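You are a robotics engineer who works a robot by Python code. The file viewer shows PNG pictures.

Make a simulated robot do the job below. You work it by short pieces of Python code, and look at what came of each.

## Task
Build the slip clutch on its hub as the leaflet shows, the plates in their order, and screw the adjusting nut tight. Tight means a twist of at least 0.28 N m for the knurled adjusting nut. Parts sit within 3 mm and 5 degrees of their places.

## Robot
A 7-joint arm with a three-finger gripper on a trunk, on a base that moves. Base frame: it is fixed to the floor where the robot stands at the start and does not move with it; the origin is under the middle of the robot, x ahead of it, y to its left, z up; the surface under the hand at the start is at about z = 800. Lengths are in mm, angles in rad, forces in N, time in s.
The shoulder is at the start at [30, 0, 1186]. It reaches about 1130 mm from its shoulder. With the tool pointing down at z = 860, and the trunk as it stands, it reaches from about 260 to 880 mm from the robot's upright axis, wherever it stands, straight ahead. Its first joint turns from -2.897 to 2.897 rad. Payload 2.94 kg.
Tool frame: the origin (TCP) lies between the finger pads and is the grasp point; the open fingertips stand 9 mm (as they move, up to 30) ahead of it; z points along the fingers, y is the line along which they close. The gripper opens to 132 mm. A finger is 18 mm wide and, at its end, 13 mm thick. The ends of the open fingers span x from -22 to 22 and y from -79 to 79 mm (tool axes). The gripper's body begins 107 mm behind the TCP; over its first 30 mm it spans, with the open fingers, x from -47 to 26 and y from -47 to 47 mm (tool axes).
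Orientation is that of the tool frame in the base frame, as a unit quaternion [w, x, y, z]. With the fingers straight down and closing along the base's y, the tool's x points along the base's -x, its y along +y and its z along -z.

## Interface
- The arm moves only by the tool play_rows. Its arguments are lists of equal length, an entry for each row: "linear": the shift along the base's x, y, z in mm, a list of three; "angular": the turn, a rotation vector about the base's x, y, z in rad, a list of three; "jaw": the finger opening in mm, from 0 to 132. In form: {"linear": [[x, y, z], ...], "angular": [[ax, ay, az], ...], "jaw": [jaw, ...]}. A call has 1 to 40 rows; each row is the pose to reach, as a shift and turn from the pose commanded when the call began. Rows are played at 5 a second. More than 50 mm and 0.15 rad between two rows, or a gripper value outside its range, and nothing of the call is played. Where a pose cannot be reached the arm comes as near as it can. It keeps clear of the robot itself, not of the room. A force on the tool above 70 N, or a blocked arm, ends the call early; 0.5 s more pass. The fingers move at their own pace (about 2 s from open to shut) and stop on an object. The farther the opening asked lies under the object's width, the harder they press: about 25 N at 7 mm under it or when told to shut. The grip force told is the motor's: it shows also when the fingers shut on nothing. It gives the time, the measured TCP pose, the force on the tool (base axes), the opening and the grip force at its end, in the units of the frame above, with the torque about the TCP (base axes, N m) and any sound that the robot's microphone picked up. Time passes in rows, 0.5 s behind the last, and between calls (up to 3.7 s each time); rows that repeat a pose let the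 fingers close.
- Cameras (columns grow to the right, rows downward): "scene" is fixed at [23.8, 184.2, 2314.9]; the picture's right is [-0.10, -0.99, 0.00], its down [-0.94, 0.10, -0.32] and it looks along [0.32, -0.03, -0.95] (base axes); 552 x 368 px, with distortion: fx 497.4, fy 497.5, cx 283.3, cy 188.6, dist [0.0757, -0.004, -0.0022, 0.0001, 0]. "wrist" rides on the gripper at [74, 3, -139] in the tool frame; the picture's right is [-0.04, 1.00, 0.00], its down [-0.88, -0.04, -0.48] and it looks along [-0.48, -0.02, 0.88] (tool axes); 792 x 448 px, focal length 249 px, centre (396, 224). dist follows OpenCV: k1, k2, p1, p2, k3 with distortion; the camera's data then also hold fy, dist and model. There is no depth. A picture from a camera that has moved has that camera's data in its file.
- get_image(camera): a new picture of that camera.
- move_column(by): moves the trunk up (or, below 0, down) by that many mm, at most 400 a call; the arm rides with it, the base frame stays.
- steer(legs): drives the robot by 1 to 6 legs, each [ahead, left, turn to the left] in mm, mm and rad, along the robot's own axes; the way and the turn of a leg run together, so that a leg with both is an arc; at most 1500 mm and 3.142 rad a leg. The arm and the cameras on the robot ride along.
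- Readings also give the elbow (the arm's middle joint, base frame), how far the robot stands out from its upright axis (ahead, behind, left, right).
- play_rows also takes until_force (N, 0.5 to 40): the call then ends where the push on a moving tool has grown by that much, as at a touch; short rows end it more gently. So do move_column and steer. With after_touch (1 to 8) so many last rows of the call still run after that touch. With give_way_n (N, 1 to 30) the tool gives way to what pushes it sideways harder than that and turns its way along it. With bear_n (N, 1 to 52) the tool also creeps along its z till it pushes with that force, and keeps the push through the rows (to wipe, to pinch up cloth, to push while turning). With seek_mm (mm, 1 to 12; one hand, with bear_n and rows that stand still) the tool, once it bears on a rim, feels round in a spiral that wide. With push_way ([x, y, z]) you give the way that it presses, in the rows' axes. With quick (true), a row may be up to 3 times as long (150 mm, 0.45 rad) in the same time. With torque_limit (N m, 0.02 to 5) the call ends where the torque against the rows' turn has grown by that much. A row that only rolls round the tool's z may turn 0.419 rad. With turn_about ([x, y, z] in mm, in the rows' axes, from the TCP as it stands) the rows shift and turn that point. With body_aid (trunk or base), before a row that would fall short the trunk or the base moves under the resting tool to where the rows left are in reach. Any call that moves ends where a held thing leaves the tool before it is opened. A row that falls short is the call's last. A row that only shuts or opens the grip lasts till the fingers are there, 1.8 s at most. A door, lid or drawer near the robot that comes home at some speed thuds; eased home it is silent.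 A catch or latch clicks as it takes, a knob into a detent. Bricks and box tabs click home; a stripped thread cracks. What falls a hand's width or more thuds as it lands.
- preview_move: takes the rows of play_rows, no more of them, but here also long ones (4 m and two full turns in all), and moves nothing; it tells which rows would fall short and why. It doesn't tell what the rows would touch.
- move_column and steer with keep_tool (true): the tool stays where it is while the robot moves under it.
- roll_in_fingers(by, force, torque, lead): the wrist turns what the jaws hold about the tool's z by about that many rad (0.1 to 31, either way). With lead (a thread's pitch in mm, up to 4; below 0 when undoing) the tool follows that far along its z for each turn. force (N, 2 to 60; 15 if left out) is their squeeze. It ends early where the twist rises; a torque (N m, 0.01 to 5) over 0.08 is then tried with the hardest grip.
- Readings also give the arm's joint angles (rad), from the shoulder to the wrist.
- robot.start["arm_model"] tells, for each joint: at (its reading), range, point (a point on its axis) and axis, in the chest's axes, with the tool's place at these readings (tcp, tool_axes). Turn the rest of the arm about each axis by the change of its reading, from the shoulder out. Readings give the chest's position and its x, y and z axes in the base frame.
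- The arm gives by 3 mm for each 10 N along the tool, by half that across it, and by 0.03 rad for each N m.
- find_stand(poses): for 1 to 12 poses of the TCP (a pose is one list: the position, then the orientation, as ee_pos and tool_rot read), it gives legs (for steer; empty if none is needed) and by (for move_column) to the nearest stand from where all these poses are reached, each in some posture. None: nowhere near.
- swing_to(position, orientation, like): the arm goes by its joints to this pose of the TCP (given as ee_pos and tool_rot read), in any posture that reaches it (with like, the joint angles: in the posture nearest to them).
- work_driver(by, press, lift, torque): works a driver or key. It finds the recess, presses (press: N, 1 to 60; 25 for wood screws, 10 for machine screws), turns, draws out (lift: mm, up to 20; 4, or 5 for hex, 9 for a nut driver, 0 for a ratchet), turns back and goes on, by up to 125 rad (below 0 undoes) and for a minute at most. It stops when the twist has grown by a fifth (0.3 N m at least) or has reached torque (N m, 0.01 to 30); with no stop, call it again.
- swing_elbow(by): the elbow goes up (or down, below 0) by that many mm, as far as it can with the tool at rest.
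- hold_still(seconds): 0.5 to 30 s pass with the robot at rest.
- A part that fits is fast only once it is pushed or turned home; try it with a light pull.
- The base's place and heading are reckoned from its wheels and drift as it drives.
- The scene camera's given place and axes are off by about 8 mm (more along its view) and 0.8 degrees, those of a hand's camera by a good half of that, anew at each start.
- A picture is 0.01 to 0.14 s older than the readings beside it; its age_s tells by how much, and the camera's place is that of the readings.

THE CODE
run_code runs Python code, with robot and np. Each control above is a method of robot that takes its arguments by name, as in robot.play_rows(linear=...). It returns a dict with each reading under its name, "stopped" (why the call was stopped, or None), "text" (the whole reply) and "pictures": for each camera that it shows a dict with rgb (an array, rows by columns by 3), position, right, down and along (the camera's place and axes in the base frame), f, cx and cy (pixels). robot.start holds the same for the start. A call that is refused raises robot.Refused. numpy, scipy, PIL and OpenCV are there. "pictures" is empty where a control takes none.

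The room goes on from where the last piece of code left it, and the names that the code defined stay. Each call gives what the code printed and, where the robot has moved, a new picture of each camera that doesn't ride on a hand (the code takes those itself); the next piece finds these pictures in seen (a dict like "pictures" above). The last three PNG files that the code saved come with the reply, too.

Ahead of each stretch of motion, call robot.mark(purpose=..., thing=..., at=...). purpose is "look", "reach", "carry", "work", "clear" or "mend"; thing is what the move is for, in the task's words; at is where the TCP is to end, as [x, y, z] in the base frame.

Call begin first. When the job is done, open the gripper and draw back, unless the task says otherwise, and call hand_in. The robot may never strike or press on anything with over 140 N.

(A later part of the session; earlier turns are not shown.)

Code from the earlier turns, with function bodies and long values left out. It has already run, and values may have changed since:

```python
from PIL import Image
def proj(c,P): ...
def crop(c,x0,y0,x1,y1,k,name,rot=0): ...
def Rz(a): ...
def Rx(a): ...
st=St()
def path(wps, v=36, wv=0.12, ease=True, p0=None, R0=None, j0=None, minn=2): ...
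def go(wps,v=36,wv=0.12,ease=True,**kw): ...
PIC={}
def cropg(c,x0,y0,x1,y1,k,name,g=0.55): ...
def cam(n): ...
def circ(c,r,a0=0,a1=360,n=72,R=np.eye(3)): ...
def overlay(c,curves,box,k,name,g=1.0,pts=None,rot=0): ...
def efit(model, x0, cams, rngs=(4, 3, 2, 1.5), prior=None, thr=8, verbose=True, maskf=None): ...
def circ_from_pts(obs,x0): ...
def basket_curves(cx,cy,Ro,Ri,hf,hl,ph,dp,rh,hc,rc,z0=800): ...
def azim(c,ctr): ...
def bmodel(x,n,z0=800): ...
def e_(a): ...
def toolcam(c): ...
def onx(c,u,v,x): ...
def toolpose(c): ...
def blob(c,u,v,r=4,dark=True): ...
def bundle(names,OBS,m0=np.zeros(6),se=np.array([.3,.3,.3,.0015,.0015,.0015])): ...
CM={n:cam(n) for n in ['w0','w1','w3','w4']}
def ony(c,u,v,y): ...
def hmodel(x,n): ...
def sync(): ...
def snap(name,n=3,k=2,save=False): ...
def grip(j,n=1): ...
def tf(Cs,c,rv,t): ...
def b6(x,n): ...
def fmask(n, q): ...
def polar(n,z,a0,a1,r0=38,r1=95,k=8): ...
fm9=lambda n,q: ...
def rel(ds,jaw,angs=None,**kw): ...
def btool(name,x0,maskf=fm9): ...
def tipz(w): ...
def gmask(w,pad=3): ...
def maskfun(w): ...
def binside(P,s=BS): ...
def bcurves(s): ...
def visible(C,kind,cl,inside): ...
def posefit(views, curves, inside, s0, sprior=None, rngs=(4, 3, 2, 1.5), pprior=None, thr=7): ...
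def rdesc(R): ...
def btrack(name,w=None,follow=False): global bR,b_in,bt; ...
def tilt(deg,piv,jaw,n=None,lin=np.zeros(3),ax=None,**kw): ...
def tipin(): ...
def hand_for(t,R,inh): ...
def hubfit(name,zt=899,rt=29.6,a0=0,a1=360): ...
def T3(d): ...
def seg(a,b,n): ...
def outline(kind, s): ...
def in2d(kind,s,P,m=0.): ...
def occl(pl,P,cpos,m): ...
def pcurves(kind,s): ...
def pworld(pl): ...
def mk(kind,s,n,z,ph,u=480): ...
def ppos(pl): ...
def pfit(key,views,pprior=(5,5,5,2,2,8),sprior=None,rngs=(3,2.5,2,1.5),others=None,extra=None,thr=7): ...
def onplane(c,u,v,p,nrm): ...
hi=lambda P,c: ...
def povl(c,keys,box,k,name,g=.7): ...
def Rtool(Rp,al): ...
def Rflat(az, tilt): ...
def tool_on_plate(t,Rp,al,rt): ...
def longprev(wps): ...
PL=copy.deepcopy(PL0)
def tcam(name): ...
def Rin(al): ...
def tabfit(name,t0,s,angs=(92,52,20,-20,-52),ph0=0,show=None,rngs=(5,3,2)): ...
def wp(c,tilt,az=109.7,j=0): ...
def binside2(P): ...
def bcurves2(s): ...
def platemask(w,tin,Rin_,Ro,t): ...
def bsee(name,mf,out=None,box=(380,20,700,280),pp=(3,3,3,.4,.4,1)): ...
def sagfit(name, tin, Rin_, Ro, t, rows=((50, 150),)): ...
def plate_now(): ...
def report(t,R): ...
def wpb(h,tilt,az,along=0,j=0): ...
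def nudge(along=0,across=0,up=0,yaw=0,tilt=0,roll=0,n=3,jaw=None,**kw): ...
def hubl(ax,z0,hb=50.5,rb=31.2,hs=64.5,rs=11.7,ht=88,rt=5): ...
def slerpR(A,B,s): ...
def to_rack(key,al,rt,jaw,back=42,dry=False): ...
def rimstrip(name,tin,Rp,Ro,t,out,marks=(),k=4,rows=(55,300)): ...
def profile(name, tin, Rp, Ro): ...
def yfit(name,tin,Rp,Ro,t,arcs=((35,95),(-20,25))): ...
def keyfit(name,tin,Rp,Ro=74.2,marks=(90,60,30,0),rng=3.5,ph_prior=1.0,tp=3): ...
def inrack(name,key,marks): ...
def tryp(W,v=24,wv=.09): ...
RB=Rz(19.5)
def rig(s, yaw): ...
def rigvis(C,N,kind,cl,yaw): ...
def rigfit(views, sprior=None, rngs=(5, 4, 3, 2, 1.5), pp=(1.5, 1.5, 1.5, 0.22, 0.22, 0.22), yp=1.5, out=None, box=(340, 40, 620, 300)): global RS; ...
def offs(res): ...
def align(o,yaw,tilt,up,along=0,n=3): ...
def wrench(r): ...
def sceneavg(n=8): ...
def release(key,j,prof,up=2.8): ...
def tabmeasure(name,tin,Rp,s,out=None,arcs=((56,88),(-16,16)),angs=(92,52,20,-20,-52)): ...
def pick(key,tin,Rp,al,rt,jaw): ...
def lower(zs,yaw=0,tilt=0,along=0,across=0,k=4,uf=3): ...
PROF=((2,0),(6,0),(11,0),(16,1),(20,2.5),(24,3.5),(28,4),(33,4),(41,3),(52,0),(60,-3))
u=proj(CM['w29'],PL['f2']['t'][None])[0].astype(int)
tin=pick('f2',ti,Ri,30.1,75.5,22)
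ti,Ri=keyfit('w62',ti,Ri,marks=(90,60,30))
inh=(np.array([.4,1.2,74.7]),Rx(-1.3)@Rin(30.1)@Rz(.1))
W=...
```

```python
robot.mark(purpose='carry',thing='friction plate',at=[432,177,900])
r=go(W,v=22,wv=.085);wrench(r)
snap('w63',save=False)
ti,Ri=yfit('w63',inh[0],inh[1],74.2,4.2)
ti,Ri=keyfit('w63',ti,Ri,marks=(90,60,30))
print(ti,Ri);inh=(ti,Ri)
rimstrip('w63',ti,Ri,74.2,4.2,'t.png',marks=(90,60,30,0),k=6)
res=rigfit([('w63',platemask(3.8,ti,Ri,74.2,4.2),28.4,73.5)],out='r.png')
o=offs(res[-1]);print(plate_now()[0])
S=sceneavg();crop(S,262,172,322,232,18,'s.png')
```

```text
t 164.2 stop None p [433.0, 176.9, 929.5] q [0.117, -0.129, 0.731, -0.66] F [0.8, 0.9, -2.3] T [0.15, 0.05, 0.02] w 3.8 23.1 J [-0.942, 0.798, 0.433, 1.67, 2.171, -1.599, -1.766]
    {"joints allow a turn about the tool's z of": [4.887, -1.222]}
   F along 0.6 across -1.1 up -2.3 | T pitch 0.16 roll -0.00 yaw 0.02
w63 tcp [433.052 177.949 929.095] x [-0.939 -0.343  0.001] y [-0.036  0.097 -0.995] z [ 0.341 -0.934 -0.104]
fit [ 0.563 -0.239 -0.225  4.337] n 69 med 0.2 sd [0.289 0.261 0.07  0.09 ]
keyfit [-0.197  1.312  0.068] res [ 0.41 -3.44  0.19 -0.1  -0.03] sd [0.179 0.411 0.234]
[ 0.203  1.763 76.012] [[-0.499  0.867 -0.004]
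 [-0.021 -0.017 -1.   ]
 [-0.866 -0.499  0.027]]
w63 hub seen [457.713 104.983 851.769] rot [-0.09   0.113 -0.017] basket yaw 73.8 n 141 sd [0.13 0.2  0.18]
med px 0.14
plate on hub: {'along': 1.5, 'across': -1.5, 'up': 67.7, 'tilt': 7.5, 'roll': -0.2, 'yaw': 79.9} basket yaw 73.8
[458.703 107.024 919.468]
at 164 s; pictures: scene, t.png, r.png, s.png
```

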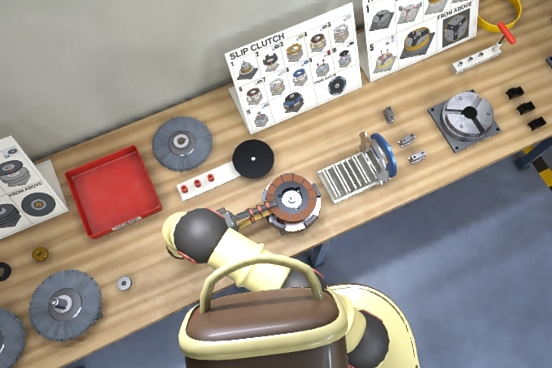

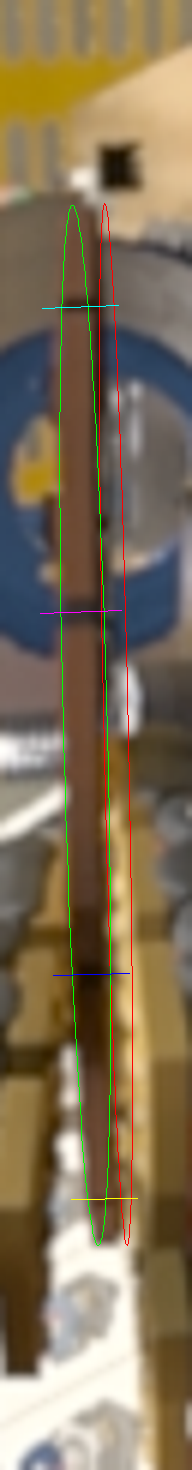

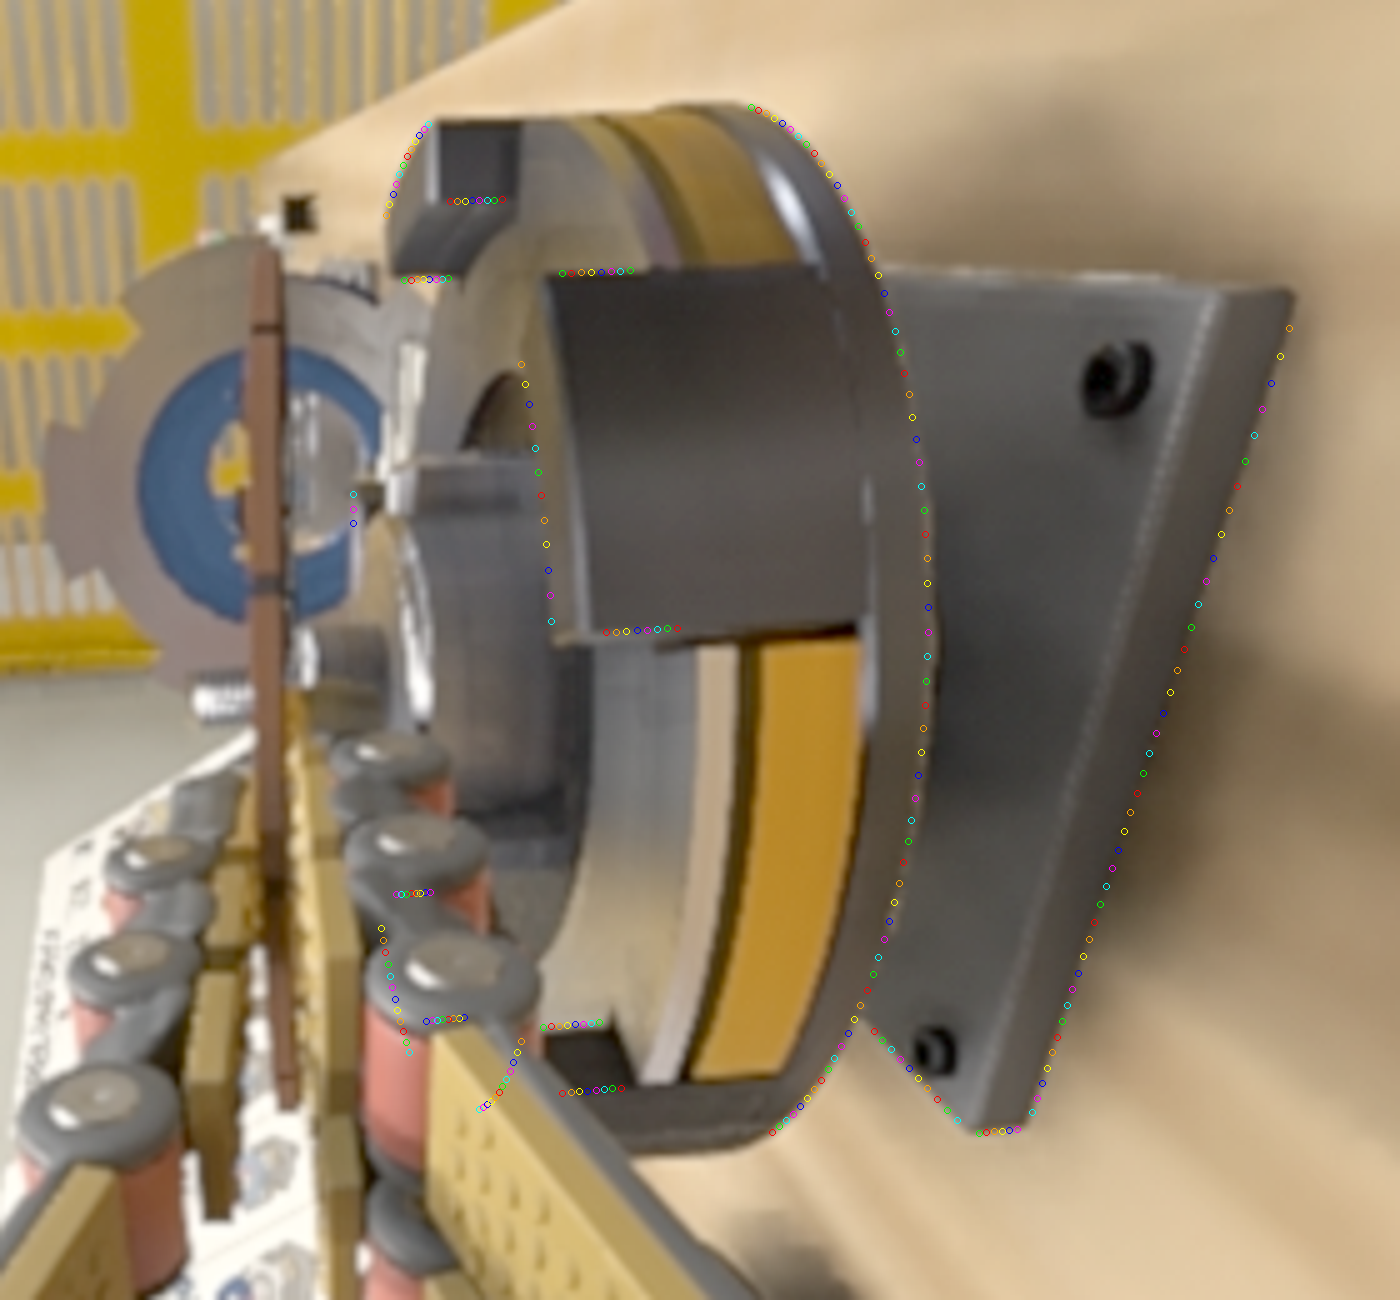

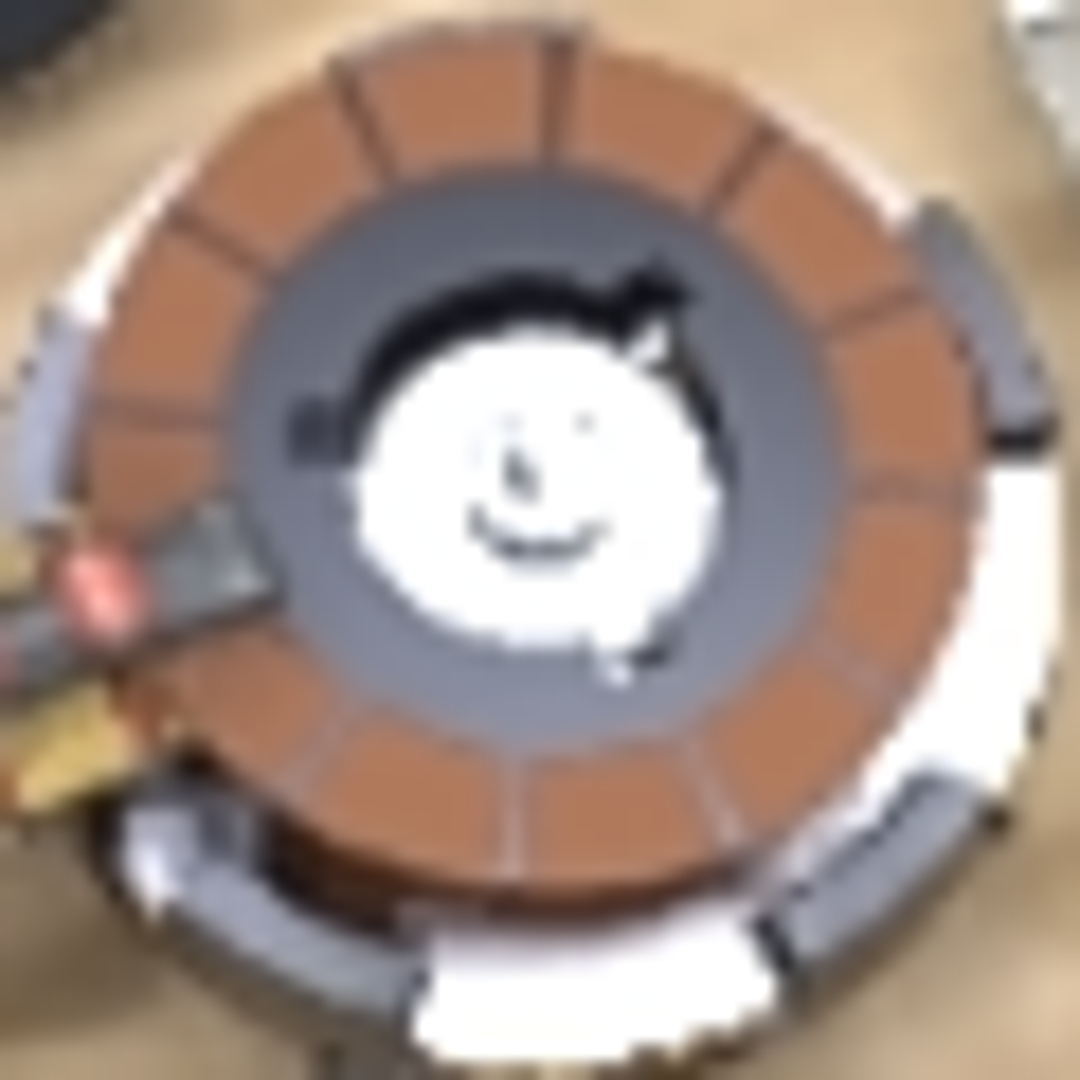

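```python
inh=(np.array([.4,1.5,74.8]),Ri)
o=offs(res[-1])
r=nudge(along=2.2-o['along'],across=.7-o['across'],up=58.5-o['up'],yaw=79.6-o['yaw'],n=4)
snap('w64')
res=rigfit([('w64',platemask(3.8,inh[0],inh[1],74.2,4.2),28.4,73.5)])
o=offs(res[-1]);print(plate_now()[0])
S=sceneavg();crop(S,262,172,322,232,18,'s.png')
```

```text
plate on hub: {'along': 2.7, 'across': -1.2, 'up': 68.1, 'tilt': 7.5, 'roll': -0.2, 'yaw': 79.9} basket yaw 73.8
t 165.4 stop None p [431.9, 177.4, 919.1] q [0.115, -0.127, 0.73, -0.661] F [-0.4, 0.8, -3.0] T [0.17, 0.05, 0.0] w 3.8 23.4 J [-0.941, 0.82, 0.436, 1.655, 2.173, -1.6, -1.756]
    {"joints allow a turn about the tool's z of": [4.887, -1.222]}
w64 tcp [431.409 176.73  921.381] x [-0.941 -0.338 -0.   ] y [-0.032  0.09  -0.995] z [ 0.336 -0.937 -0.096]
w64 hub seen [456.821 105.064 853.317] rot [-0.021  0.126 -0.066] basket yaw 73.8 n 135 sd [0.13 0.2  0.17]
med px 0.12
plate on hub: {'along': 1.7, 'across': 0.3, 'up': 59.4, 'tilt': 7.0, 'roll': -0.1, 'yaw': 79.7} basket yaw 73.8
[456.118 106.642 912.742]
at 165 s; pictures: scene, s.png
```

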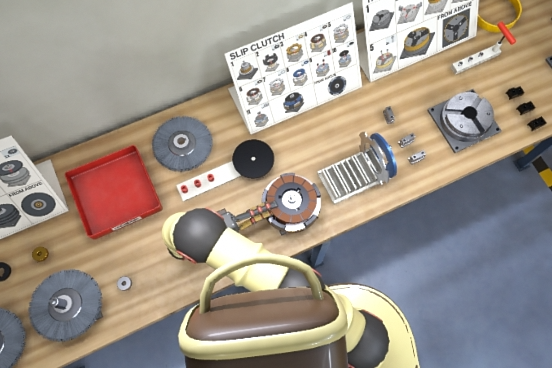

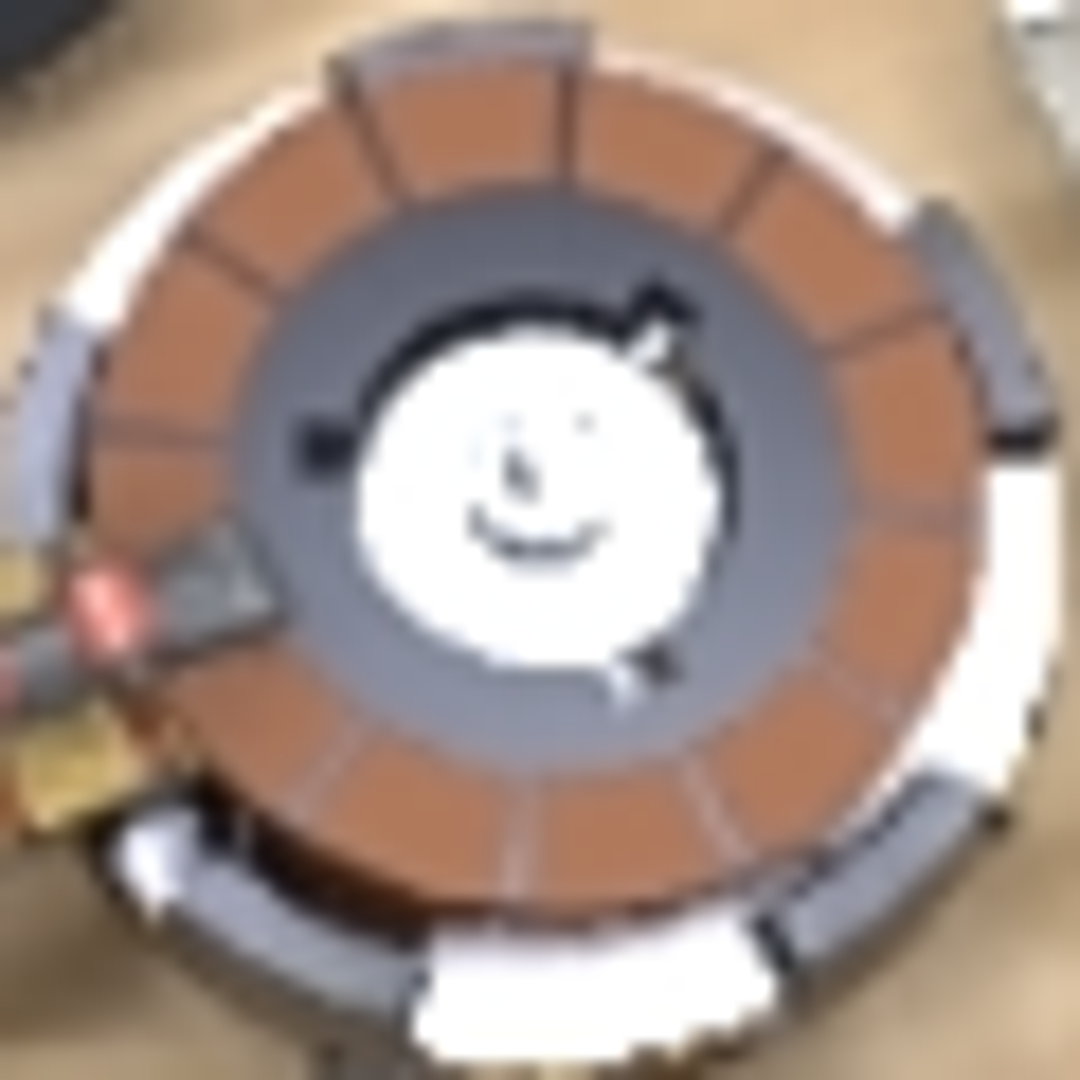

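```python
zs=np.r_[1.5,3,np.arange(4.5,21.1,1.5)]
r=lower(zs,along=.7,across=.3,k=2)
snap('w65',save=False);print(plate_now()[0])
cropg(CM['w65'],330,50,560,280,6,'c.png',.7)
S=sceneavg();crop(S,262,172,322,232,18,'s.png')
```

```text
t 169.1 stop stopped in row 14: the force on the tool changed by as much as was asked; the commanded pose now lies on the row's line, as far along as the tool got p [430.5, 178.4, 899.3] q [0.115, -0.127, 0.73, -0.661] F [0.6, 0.6, -1.2] T [0.19, 0.04, 0.01] w 3.8 23.2 J [-0.944, 0.862, 0.443, 1.625, 2.176, -1.59, -1.74]
    {"joints allow a turn about the tool's z of": [4.887, -1.222], 'stopped in row 14': "the force on the tool changed by as much as was asked; the commanded pose now lies on the row's line, as far along as the tool got"}
   F along 0.4 across -0.8 up -1.2 | T pitch 0.19 roll -0.03 yaw 0.01
w65 tcp [431.243 176.655 900.404] x [-0.942 -0.336 -0.   ] y [-0.032  0.091 -0.995] z [ 0.335 -0.937 -0.096]
[455.842 106.534 891.722]
at 169 s; pictures: scene, c.png, s.png
```

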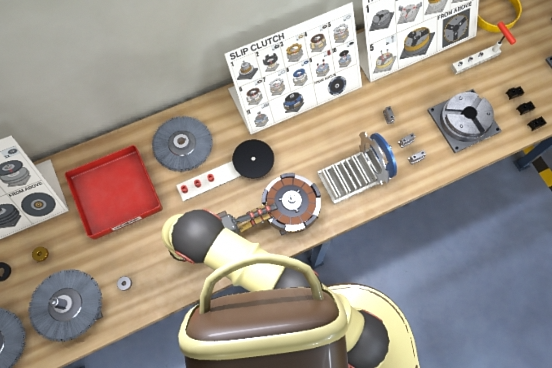

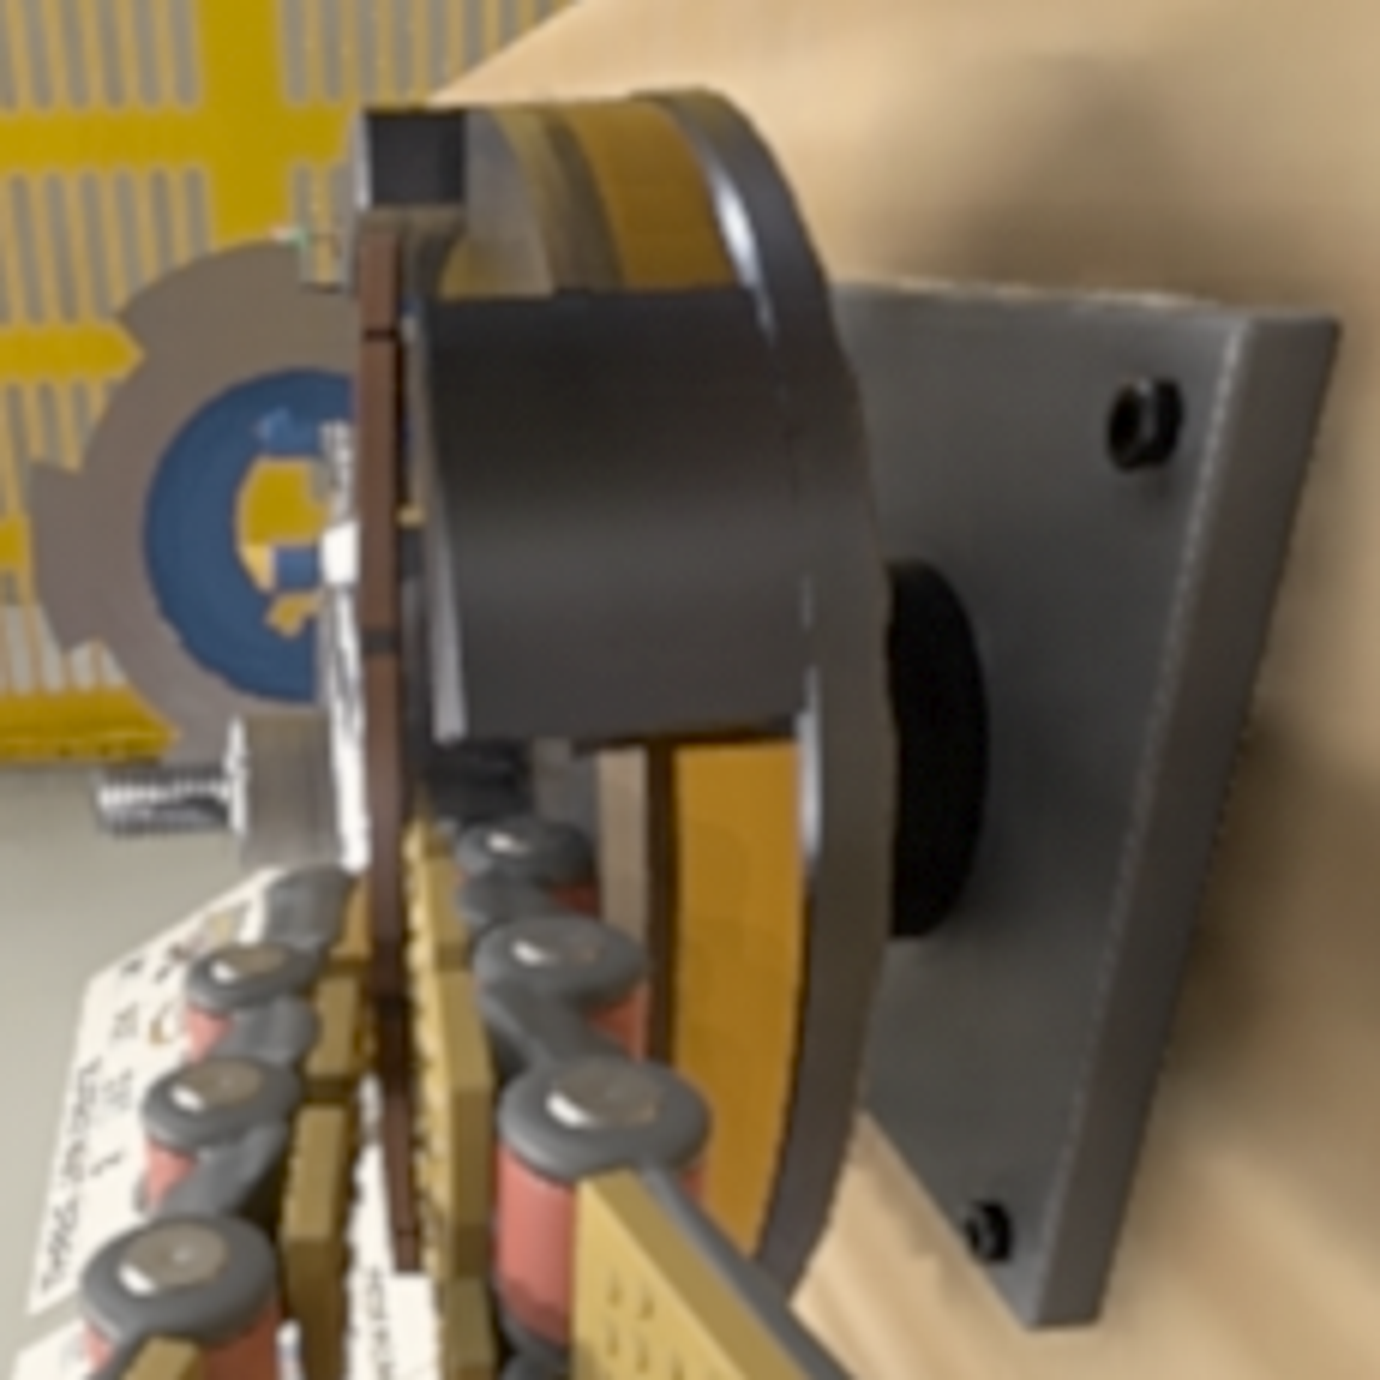

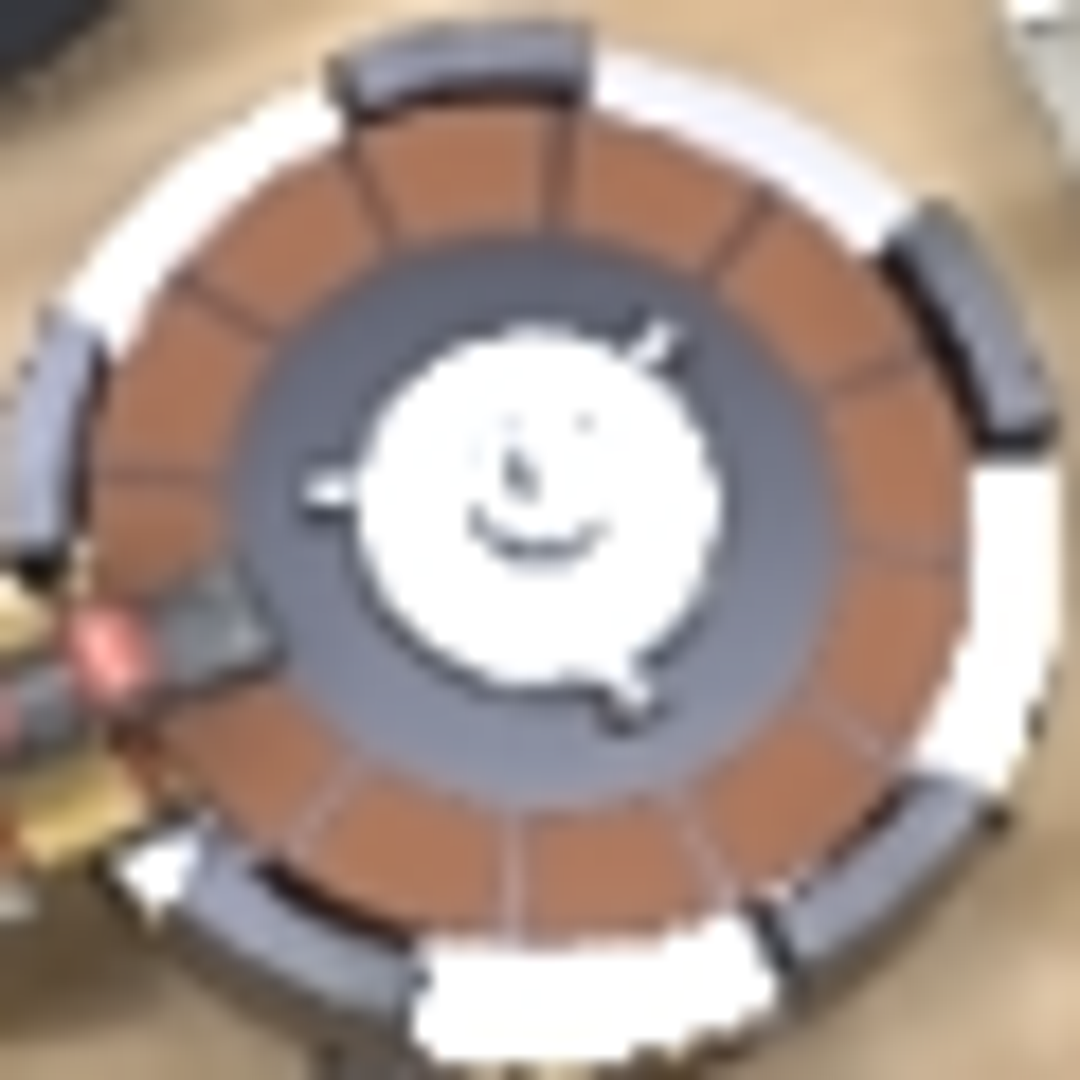

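```python
release('f2',10,PROF,up=2.8);wrench(st.r)
snap('w66')
S=sceneavg();crop(S,262,172,322,232,18,'s.png')
cropg(CM['w66'],330,50,500,230,8,'c.png',.7)
```

```text
t 172.8 stop None p [410.6, 232.8, 906.5] q [0.111, -0.124, 0.73, -0.662] F [-0.4, -0.3, 0.6] T [0.02, -0.02, -0.02] w 10.4 0.2 J [-1.028, 0.902, 0.4, 1.546, 2.264, -1.658, -1.794]
    {"joints allow a turn about the tool's z of": [4.887, -1.222]}
chest axes: [[1.0, -0.0001, -0.0034], [0.0001, 1.0, -0.0051], [0.0034, 0.0051, 1.0]]
   F along -0.1 across 0.5 up 0.6 | T pitch 0.01 roll -0.03 yaw -0.02
w66 tcp [410.599 232.227 906.234] x [-0.945 -0.328  0.001] y [-0.032  0.09  -0.995] z [ 0.326 -0.94  -0.095]
at 173 s; pictures: scene, s.png, c.png
```

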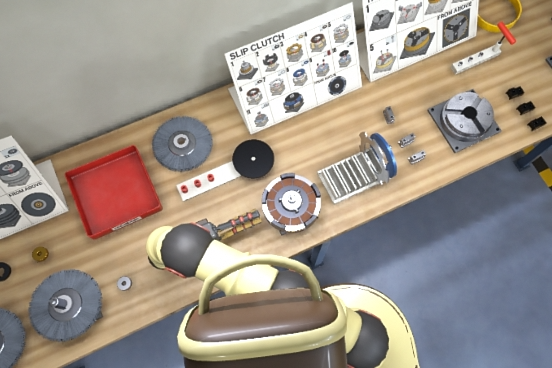

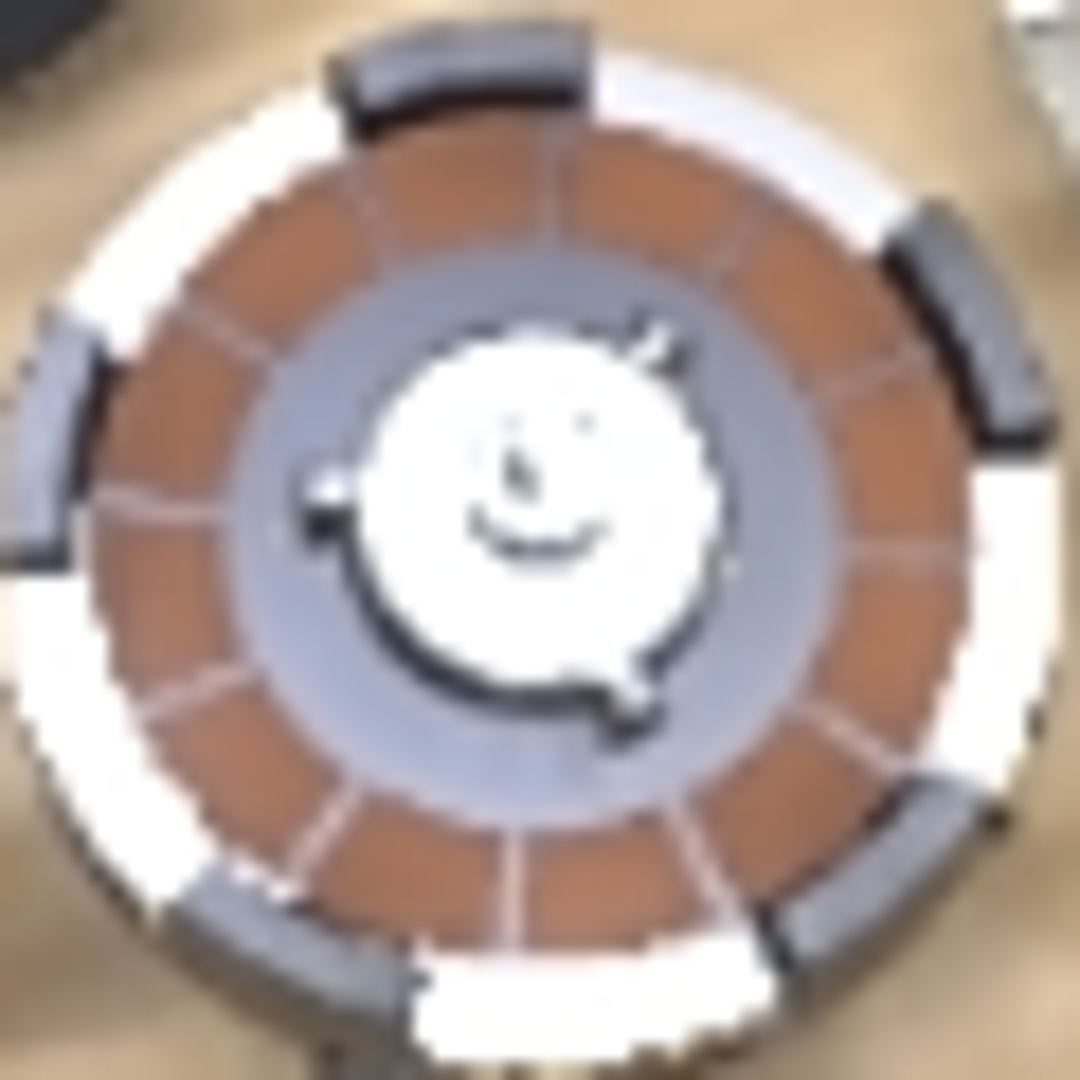

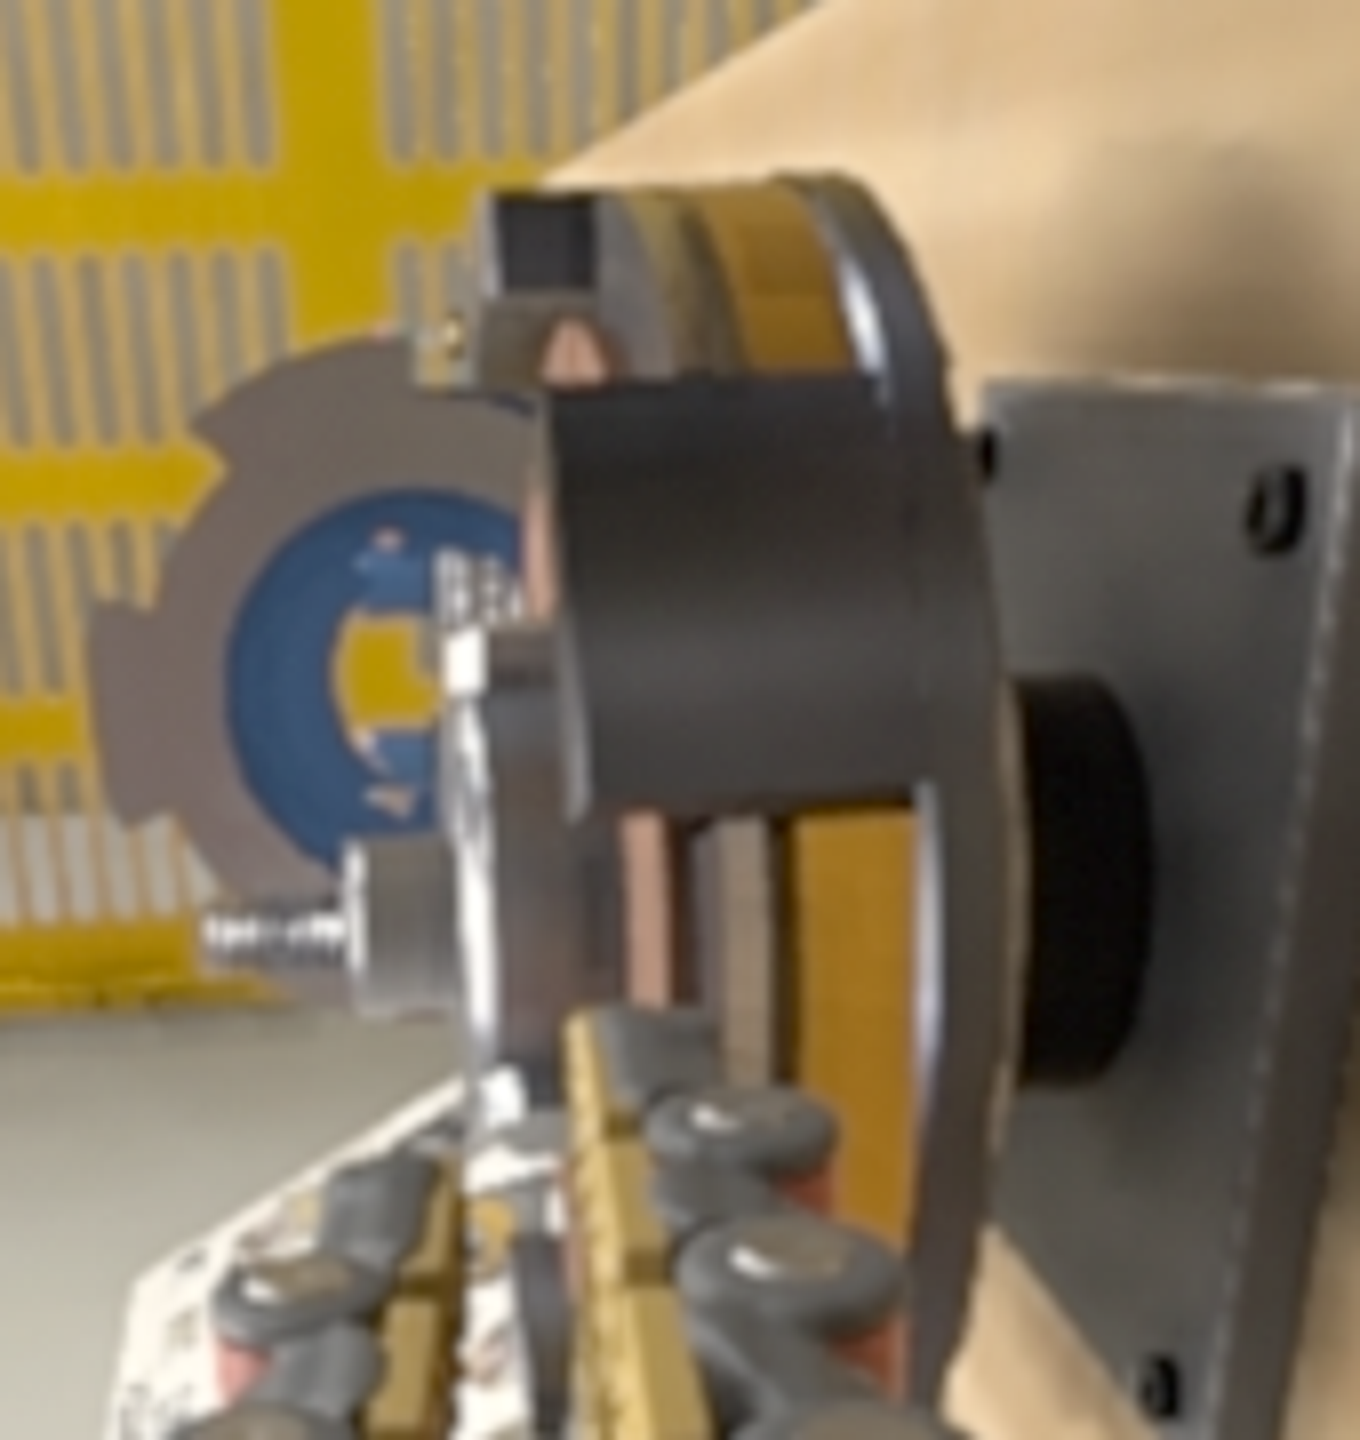

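```python
del PL['f2']
res=rigfit([('w66',maskfun(10),32.6,73.5)])
t,R,yw=res[-1]
Rw=R@RB.T
L=[circ([0,0,z],r,60,200)@Rw.T+t for z,r in((32.6,74.2),(28.4,74.2),(28.4,88.7),(24.2,88.7),(20,88.7))]
overlay(CM['w66'],L,(370,60,460,200),10,'a.png',.7)
for n in ['w63','w64','w65','w66']:
    u=proj(CM[n],PL['bl']['t'][None])[0];print(n,u)
ims=[]
for n in ['w63','w65','w66']:
    u=proj(CM[n],PL['bl']['t'][None])[0].astype(int)
    cropg(CM[n],u[0]-30,u[1]-30,u[0]+15,u[1]+30,12,'tmp.png',.7);ims.append(np.array(Image.open('tmp.png')))
Image.fromarray(np.hstack(ims)).save('b.png')
to_rack('s2',0,92,22,dry=True)
```

```text
w66 hub seen [458.004 102.331 852.167] rot [-0.033 -0.118  0.038] basket yaw 74.3 n 162 sd [0.27 0.37 0.19]
med px 0.25
w63 [398.409 133.826]
w64 [396.383 136.073]
w65 [386.279 136.964]
w66 [387.488 134.726]
would fall short: row 13, 14, 15, 16, 17 (row 13: joint 7 at its end (1 is at the shoulder); short by 7.0 mm and 0.017 rad; another posture of the arm reaches the last pose; with body_aid the robot looks for a place from which the rows are in reach)
at 173 s; pictures: scene, a.png, tmp.png, b.png
```

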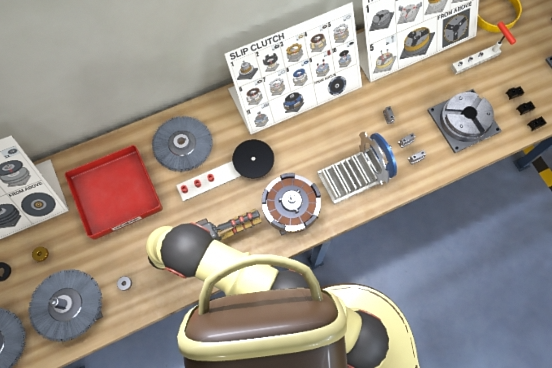

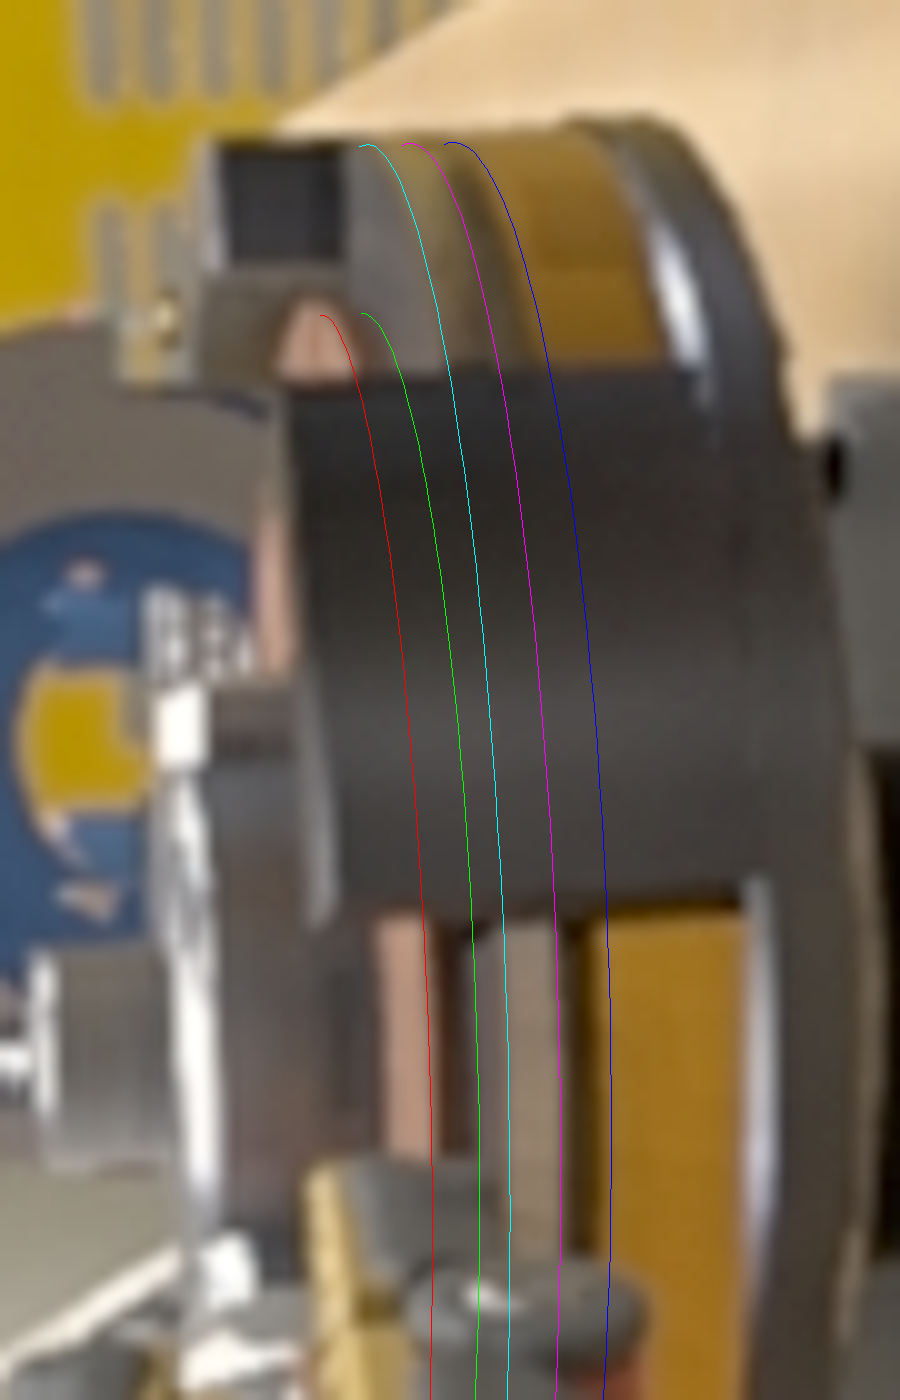

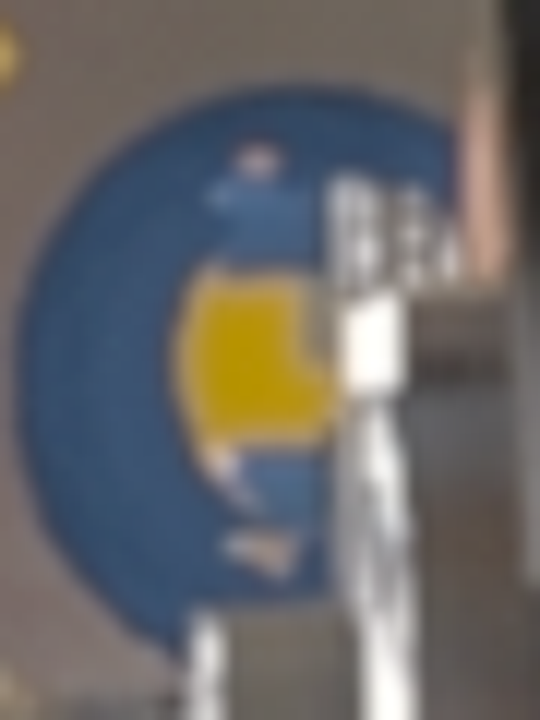

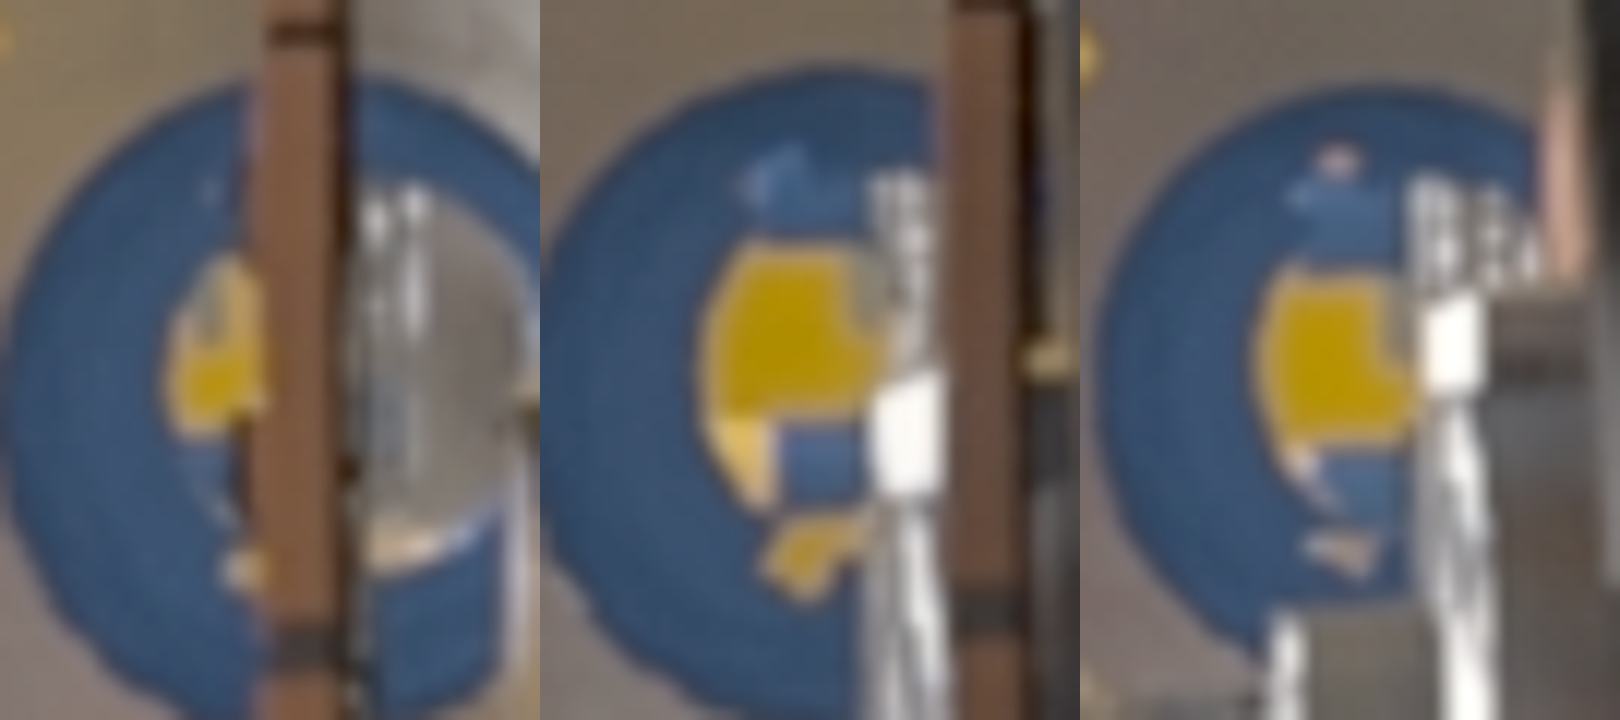

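```python
pg,Rg=tool_on_plate(PL['s2']['t'],PL['s2']['R'],0,92);pre=pg-Rg[:,2]*42;print(pg,pre)
Rs=[w[1] for w in W]
cands={}
cands['a']=[(st.p+[2,-2,40],Rs[3],22),([434,130,1010],Rs[2],22),([460,30,1045],Rs[1],22),([500,-60,1050],Rs[0],22),([555,-135,1040],slerpR(Rs[0],Rg,.8),22),(pre,Rg,22)]
cands['b']=[(st.p+[2,-2,40],Rs[3],22),([434,130,1010],Rs[2],22),([470,20,1040],Rs[1],22),([545,-115,1040],slerpR(Rs[1],Rg,.8),22),(pre,Rg,22)]
for k,w in cands.items():
    rows=path(w,v=38,wv=.12);print(k,len(rows['jaw']),robot.preview_move(**rows))
```

```text
[ 566.591 -161.81   985.799] [ 566.453 -161.859 1027.799]
a 19 {'stopped': None, 'text': 'every row is in reach', 'every row is in reach': '', 'pictures': {}}
b 18 {'stopped': None, 'text': 'would fall short: row 14, 15, 16, 17, 18 (row 14: joint 7 at its end (1 is at the shoulder); short by 18.0 mm and 0.07 rad; another posture of the arm reaches the last pose; with body_aid the robot looks for a place from which the rows are in reach)', 'would fall short': 'row 14, 15, 16, 17, 18 (row 14: joint 7 at its end (1 is at the shoulder); short by 18.0 mm and 0.07 rad; another posture of the arm reaches the last pose; with body_aid the robot looks for a place from which the rows are in reach)', 'pictures': {}}
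at 173 s; pictures: scene
```

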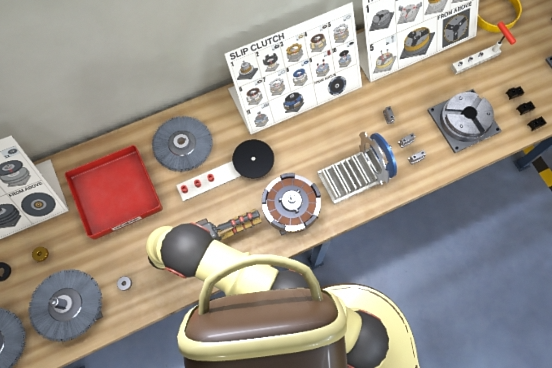

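```python
robot.mark(purpose='reach',thing='steel plate',at=pg.round().tolist())
go(cands['a'],v=38,wv=.12)
snap('w67',save=True)
ti,Ri=inrack('w67','s2',0);print(ti,Ri)
ti,Ri=tabmeasure('w67',ti,Ri,PL['s2']['s'],'t.png')
print(ti,Ri)
```

```text
t 177.9 stop None p [567.6, -160.3, 1026.3] q [0.003, -0.169, 0.986, 0.003] F [-0.1, -0.4, 0.2] T [-0.02, -0.01, -0.03] w 22.1 0.1 J [0.297, 0.426, 0.009, 1.888, 0.012, 0.81, -0.648]
    {"joints allow a turn about the tool's z of": [3.665, -2.269]}
w67 tcp [ 566.94  -161.227 1026.681] x [-0.942 -0.336 -0.009] y [-0.336  0.942  0.002] z [ 0.008  0.005 -1.   ]
[  1.426  -0.646 132.873] [[-0.006  1.     0.002]
 [ 0.002  0.002 -1.   ]
 [-1.    -0.006 -0.002]]
fit [ 0.369  0.142 -0.067  3.617] n 84 med 0.1 sd [0.293 0.193 0.137 0.071]
fit [ 0.858 -0.01  -0.004] n 23 med 0.05 sd [0.093 0.282 0.089]
92 5 0.05; 52 5 -0.1; 20 5 0.07; -20 0 None; -52 5 -0.03; 
[  2.284  -0.277 132.862] [[-0.006  1.     0.001]
 [ 0.004  0.001 -1.   ]
 [-1.    -0.006 -0.004]]
at 178 s; pictures: scene, w67.png, t.png
```

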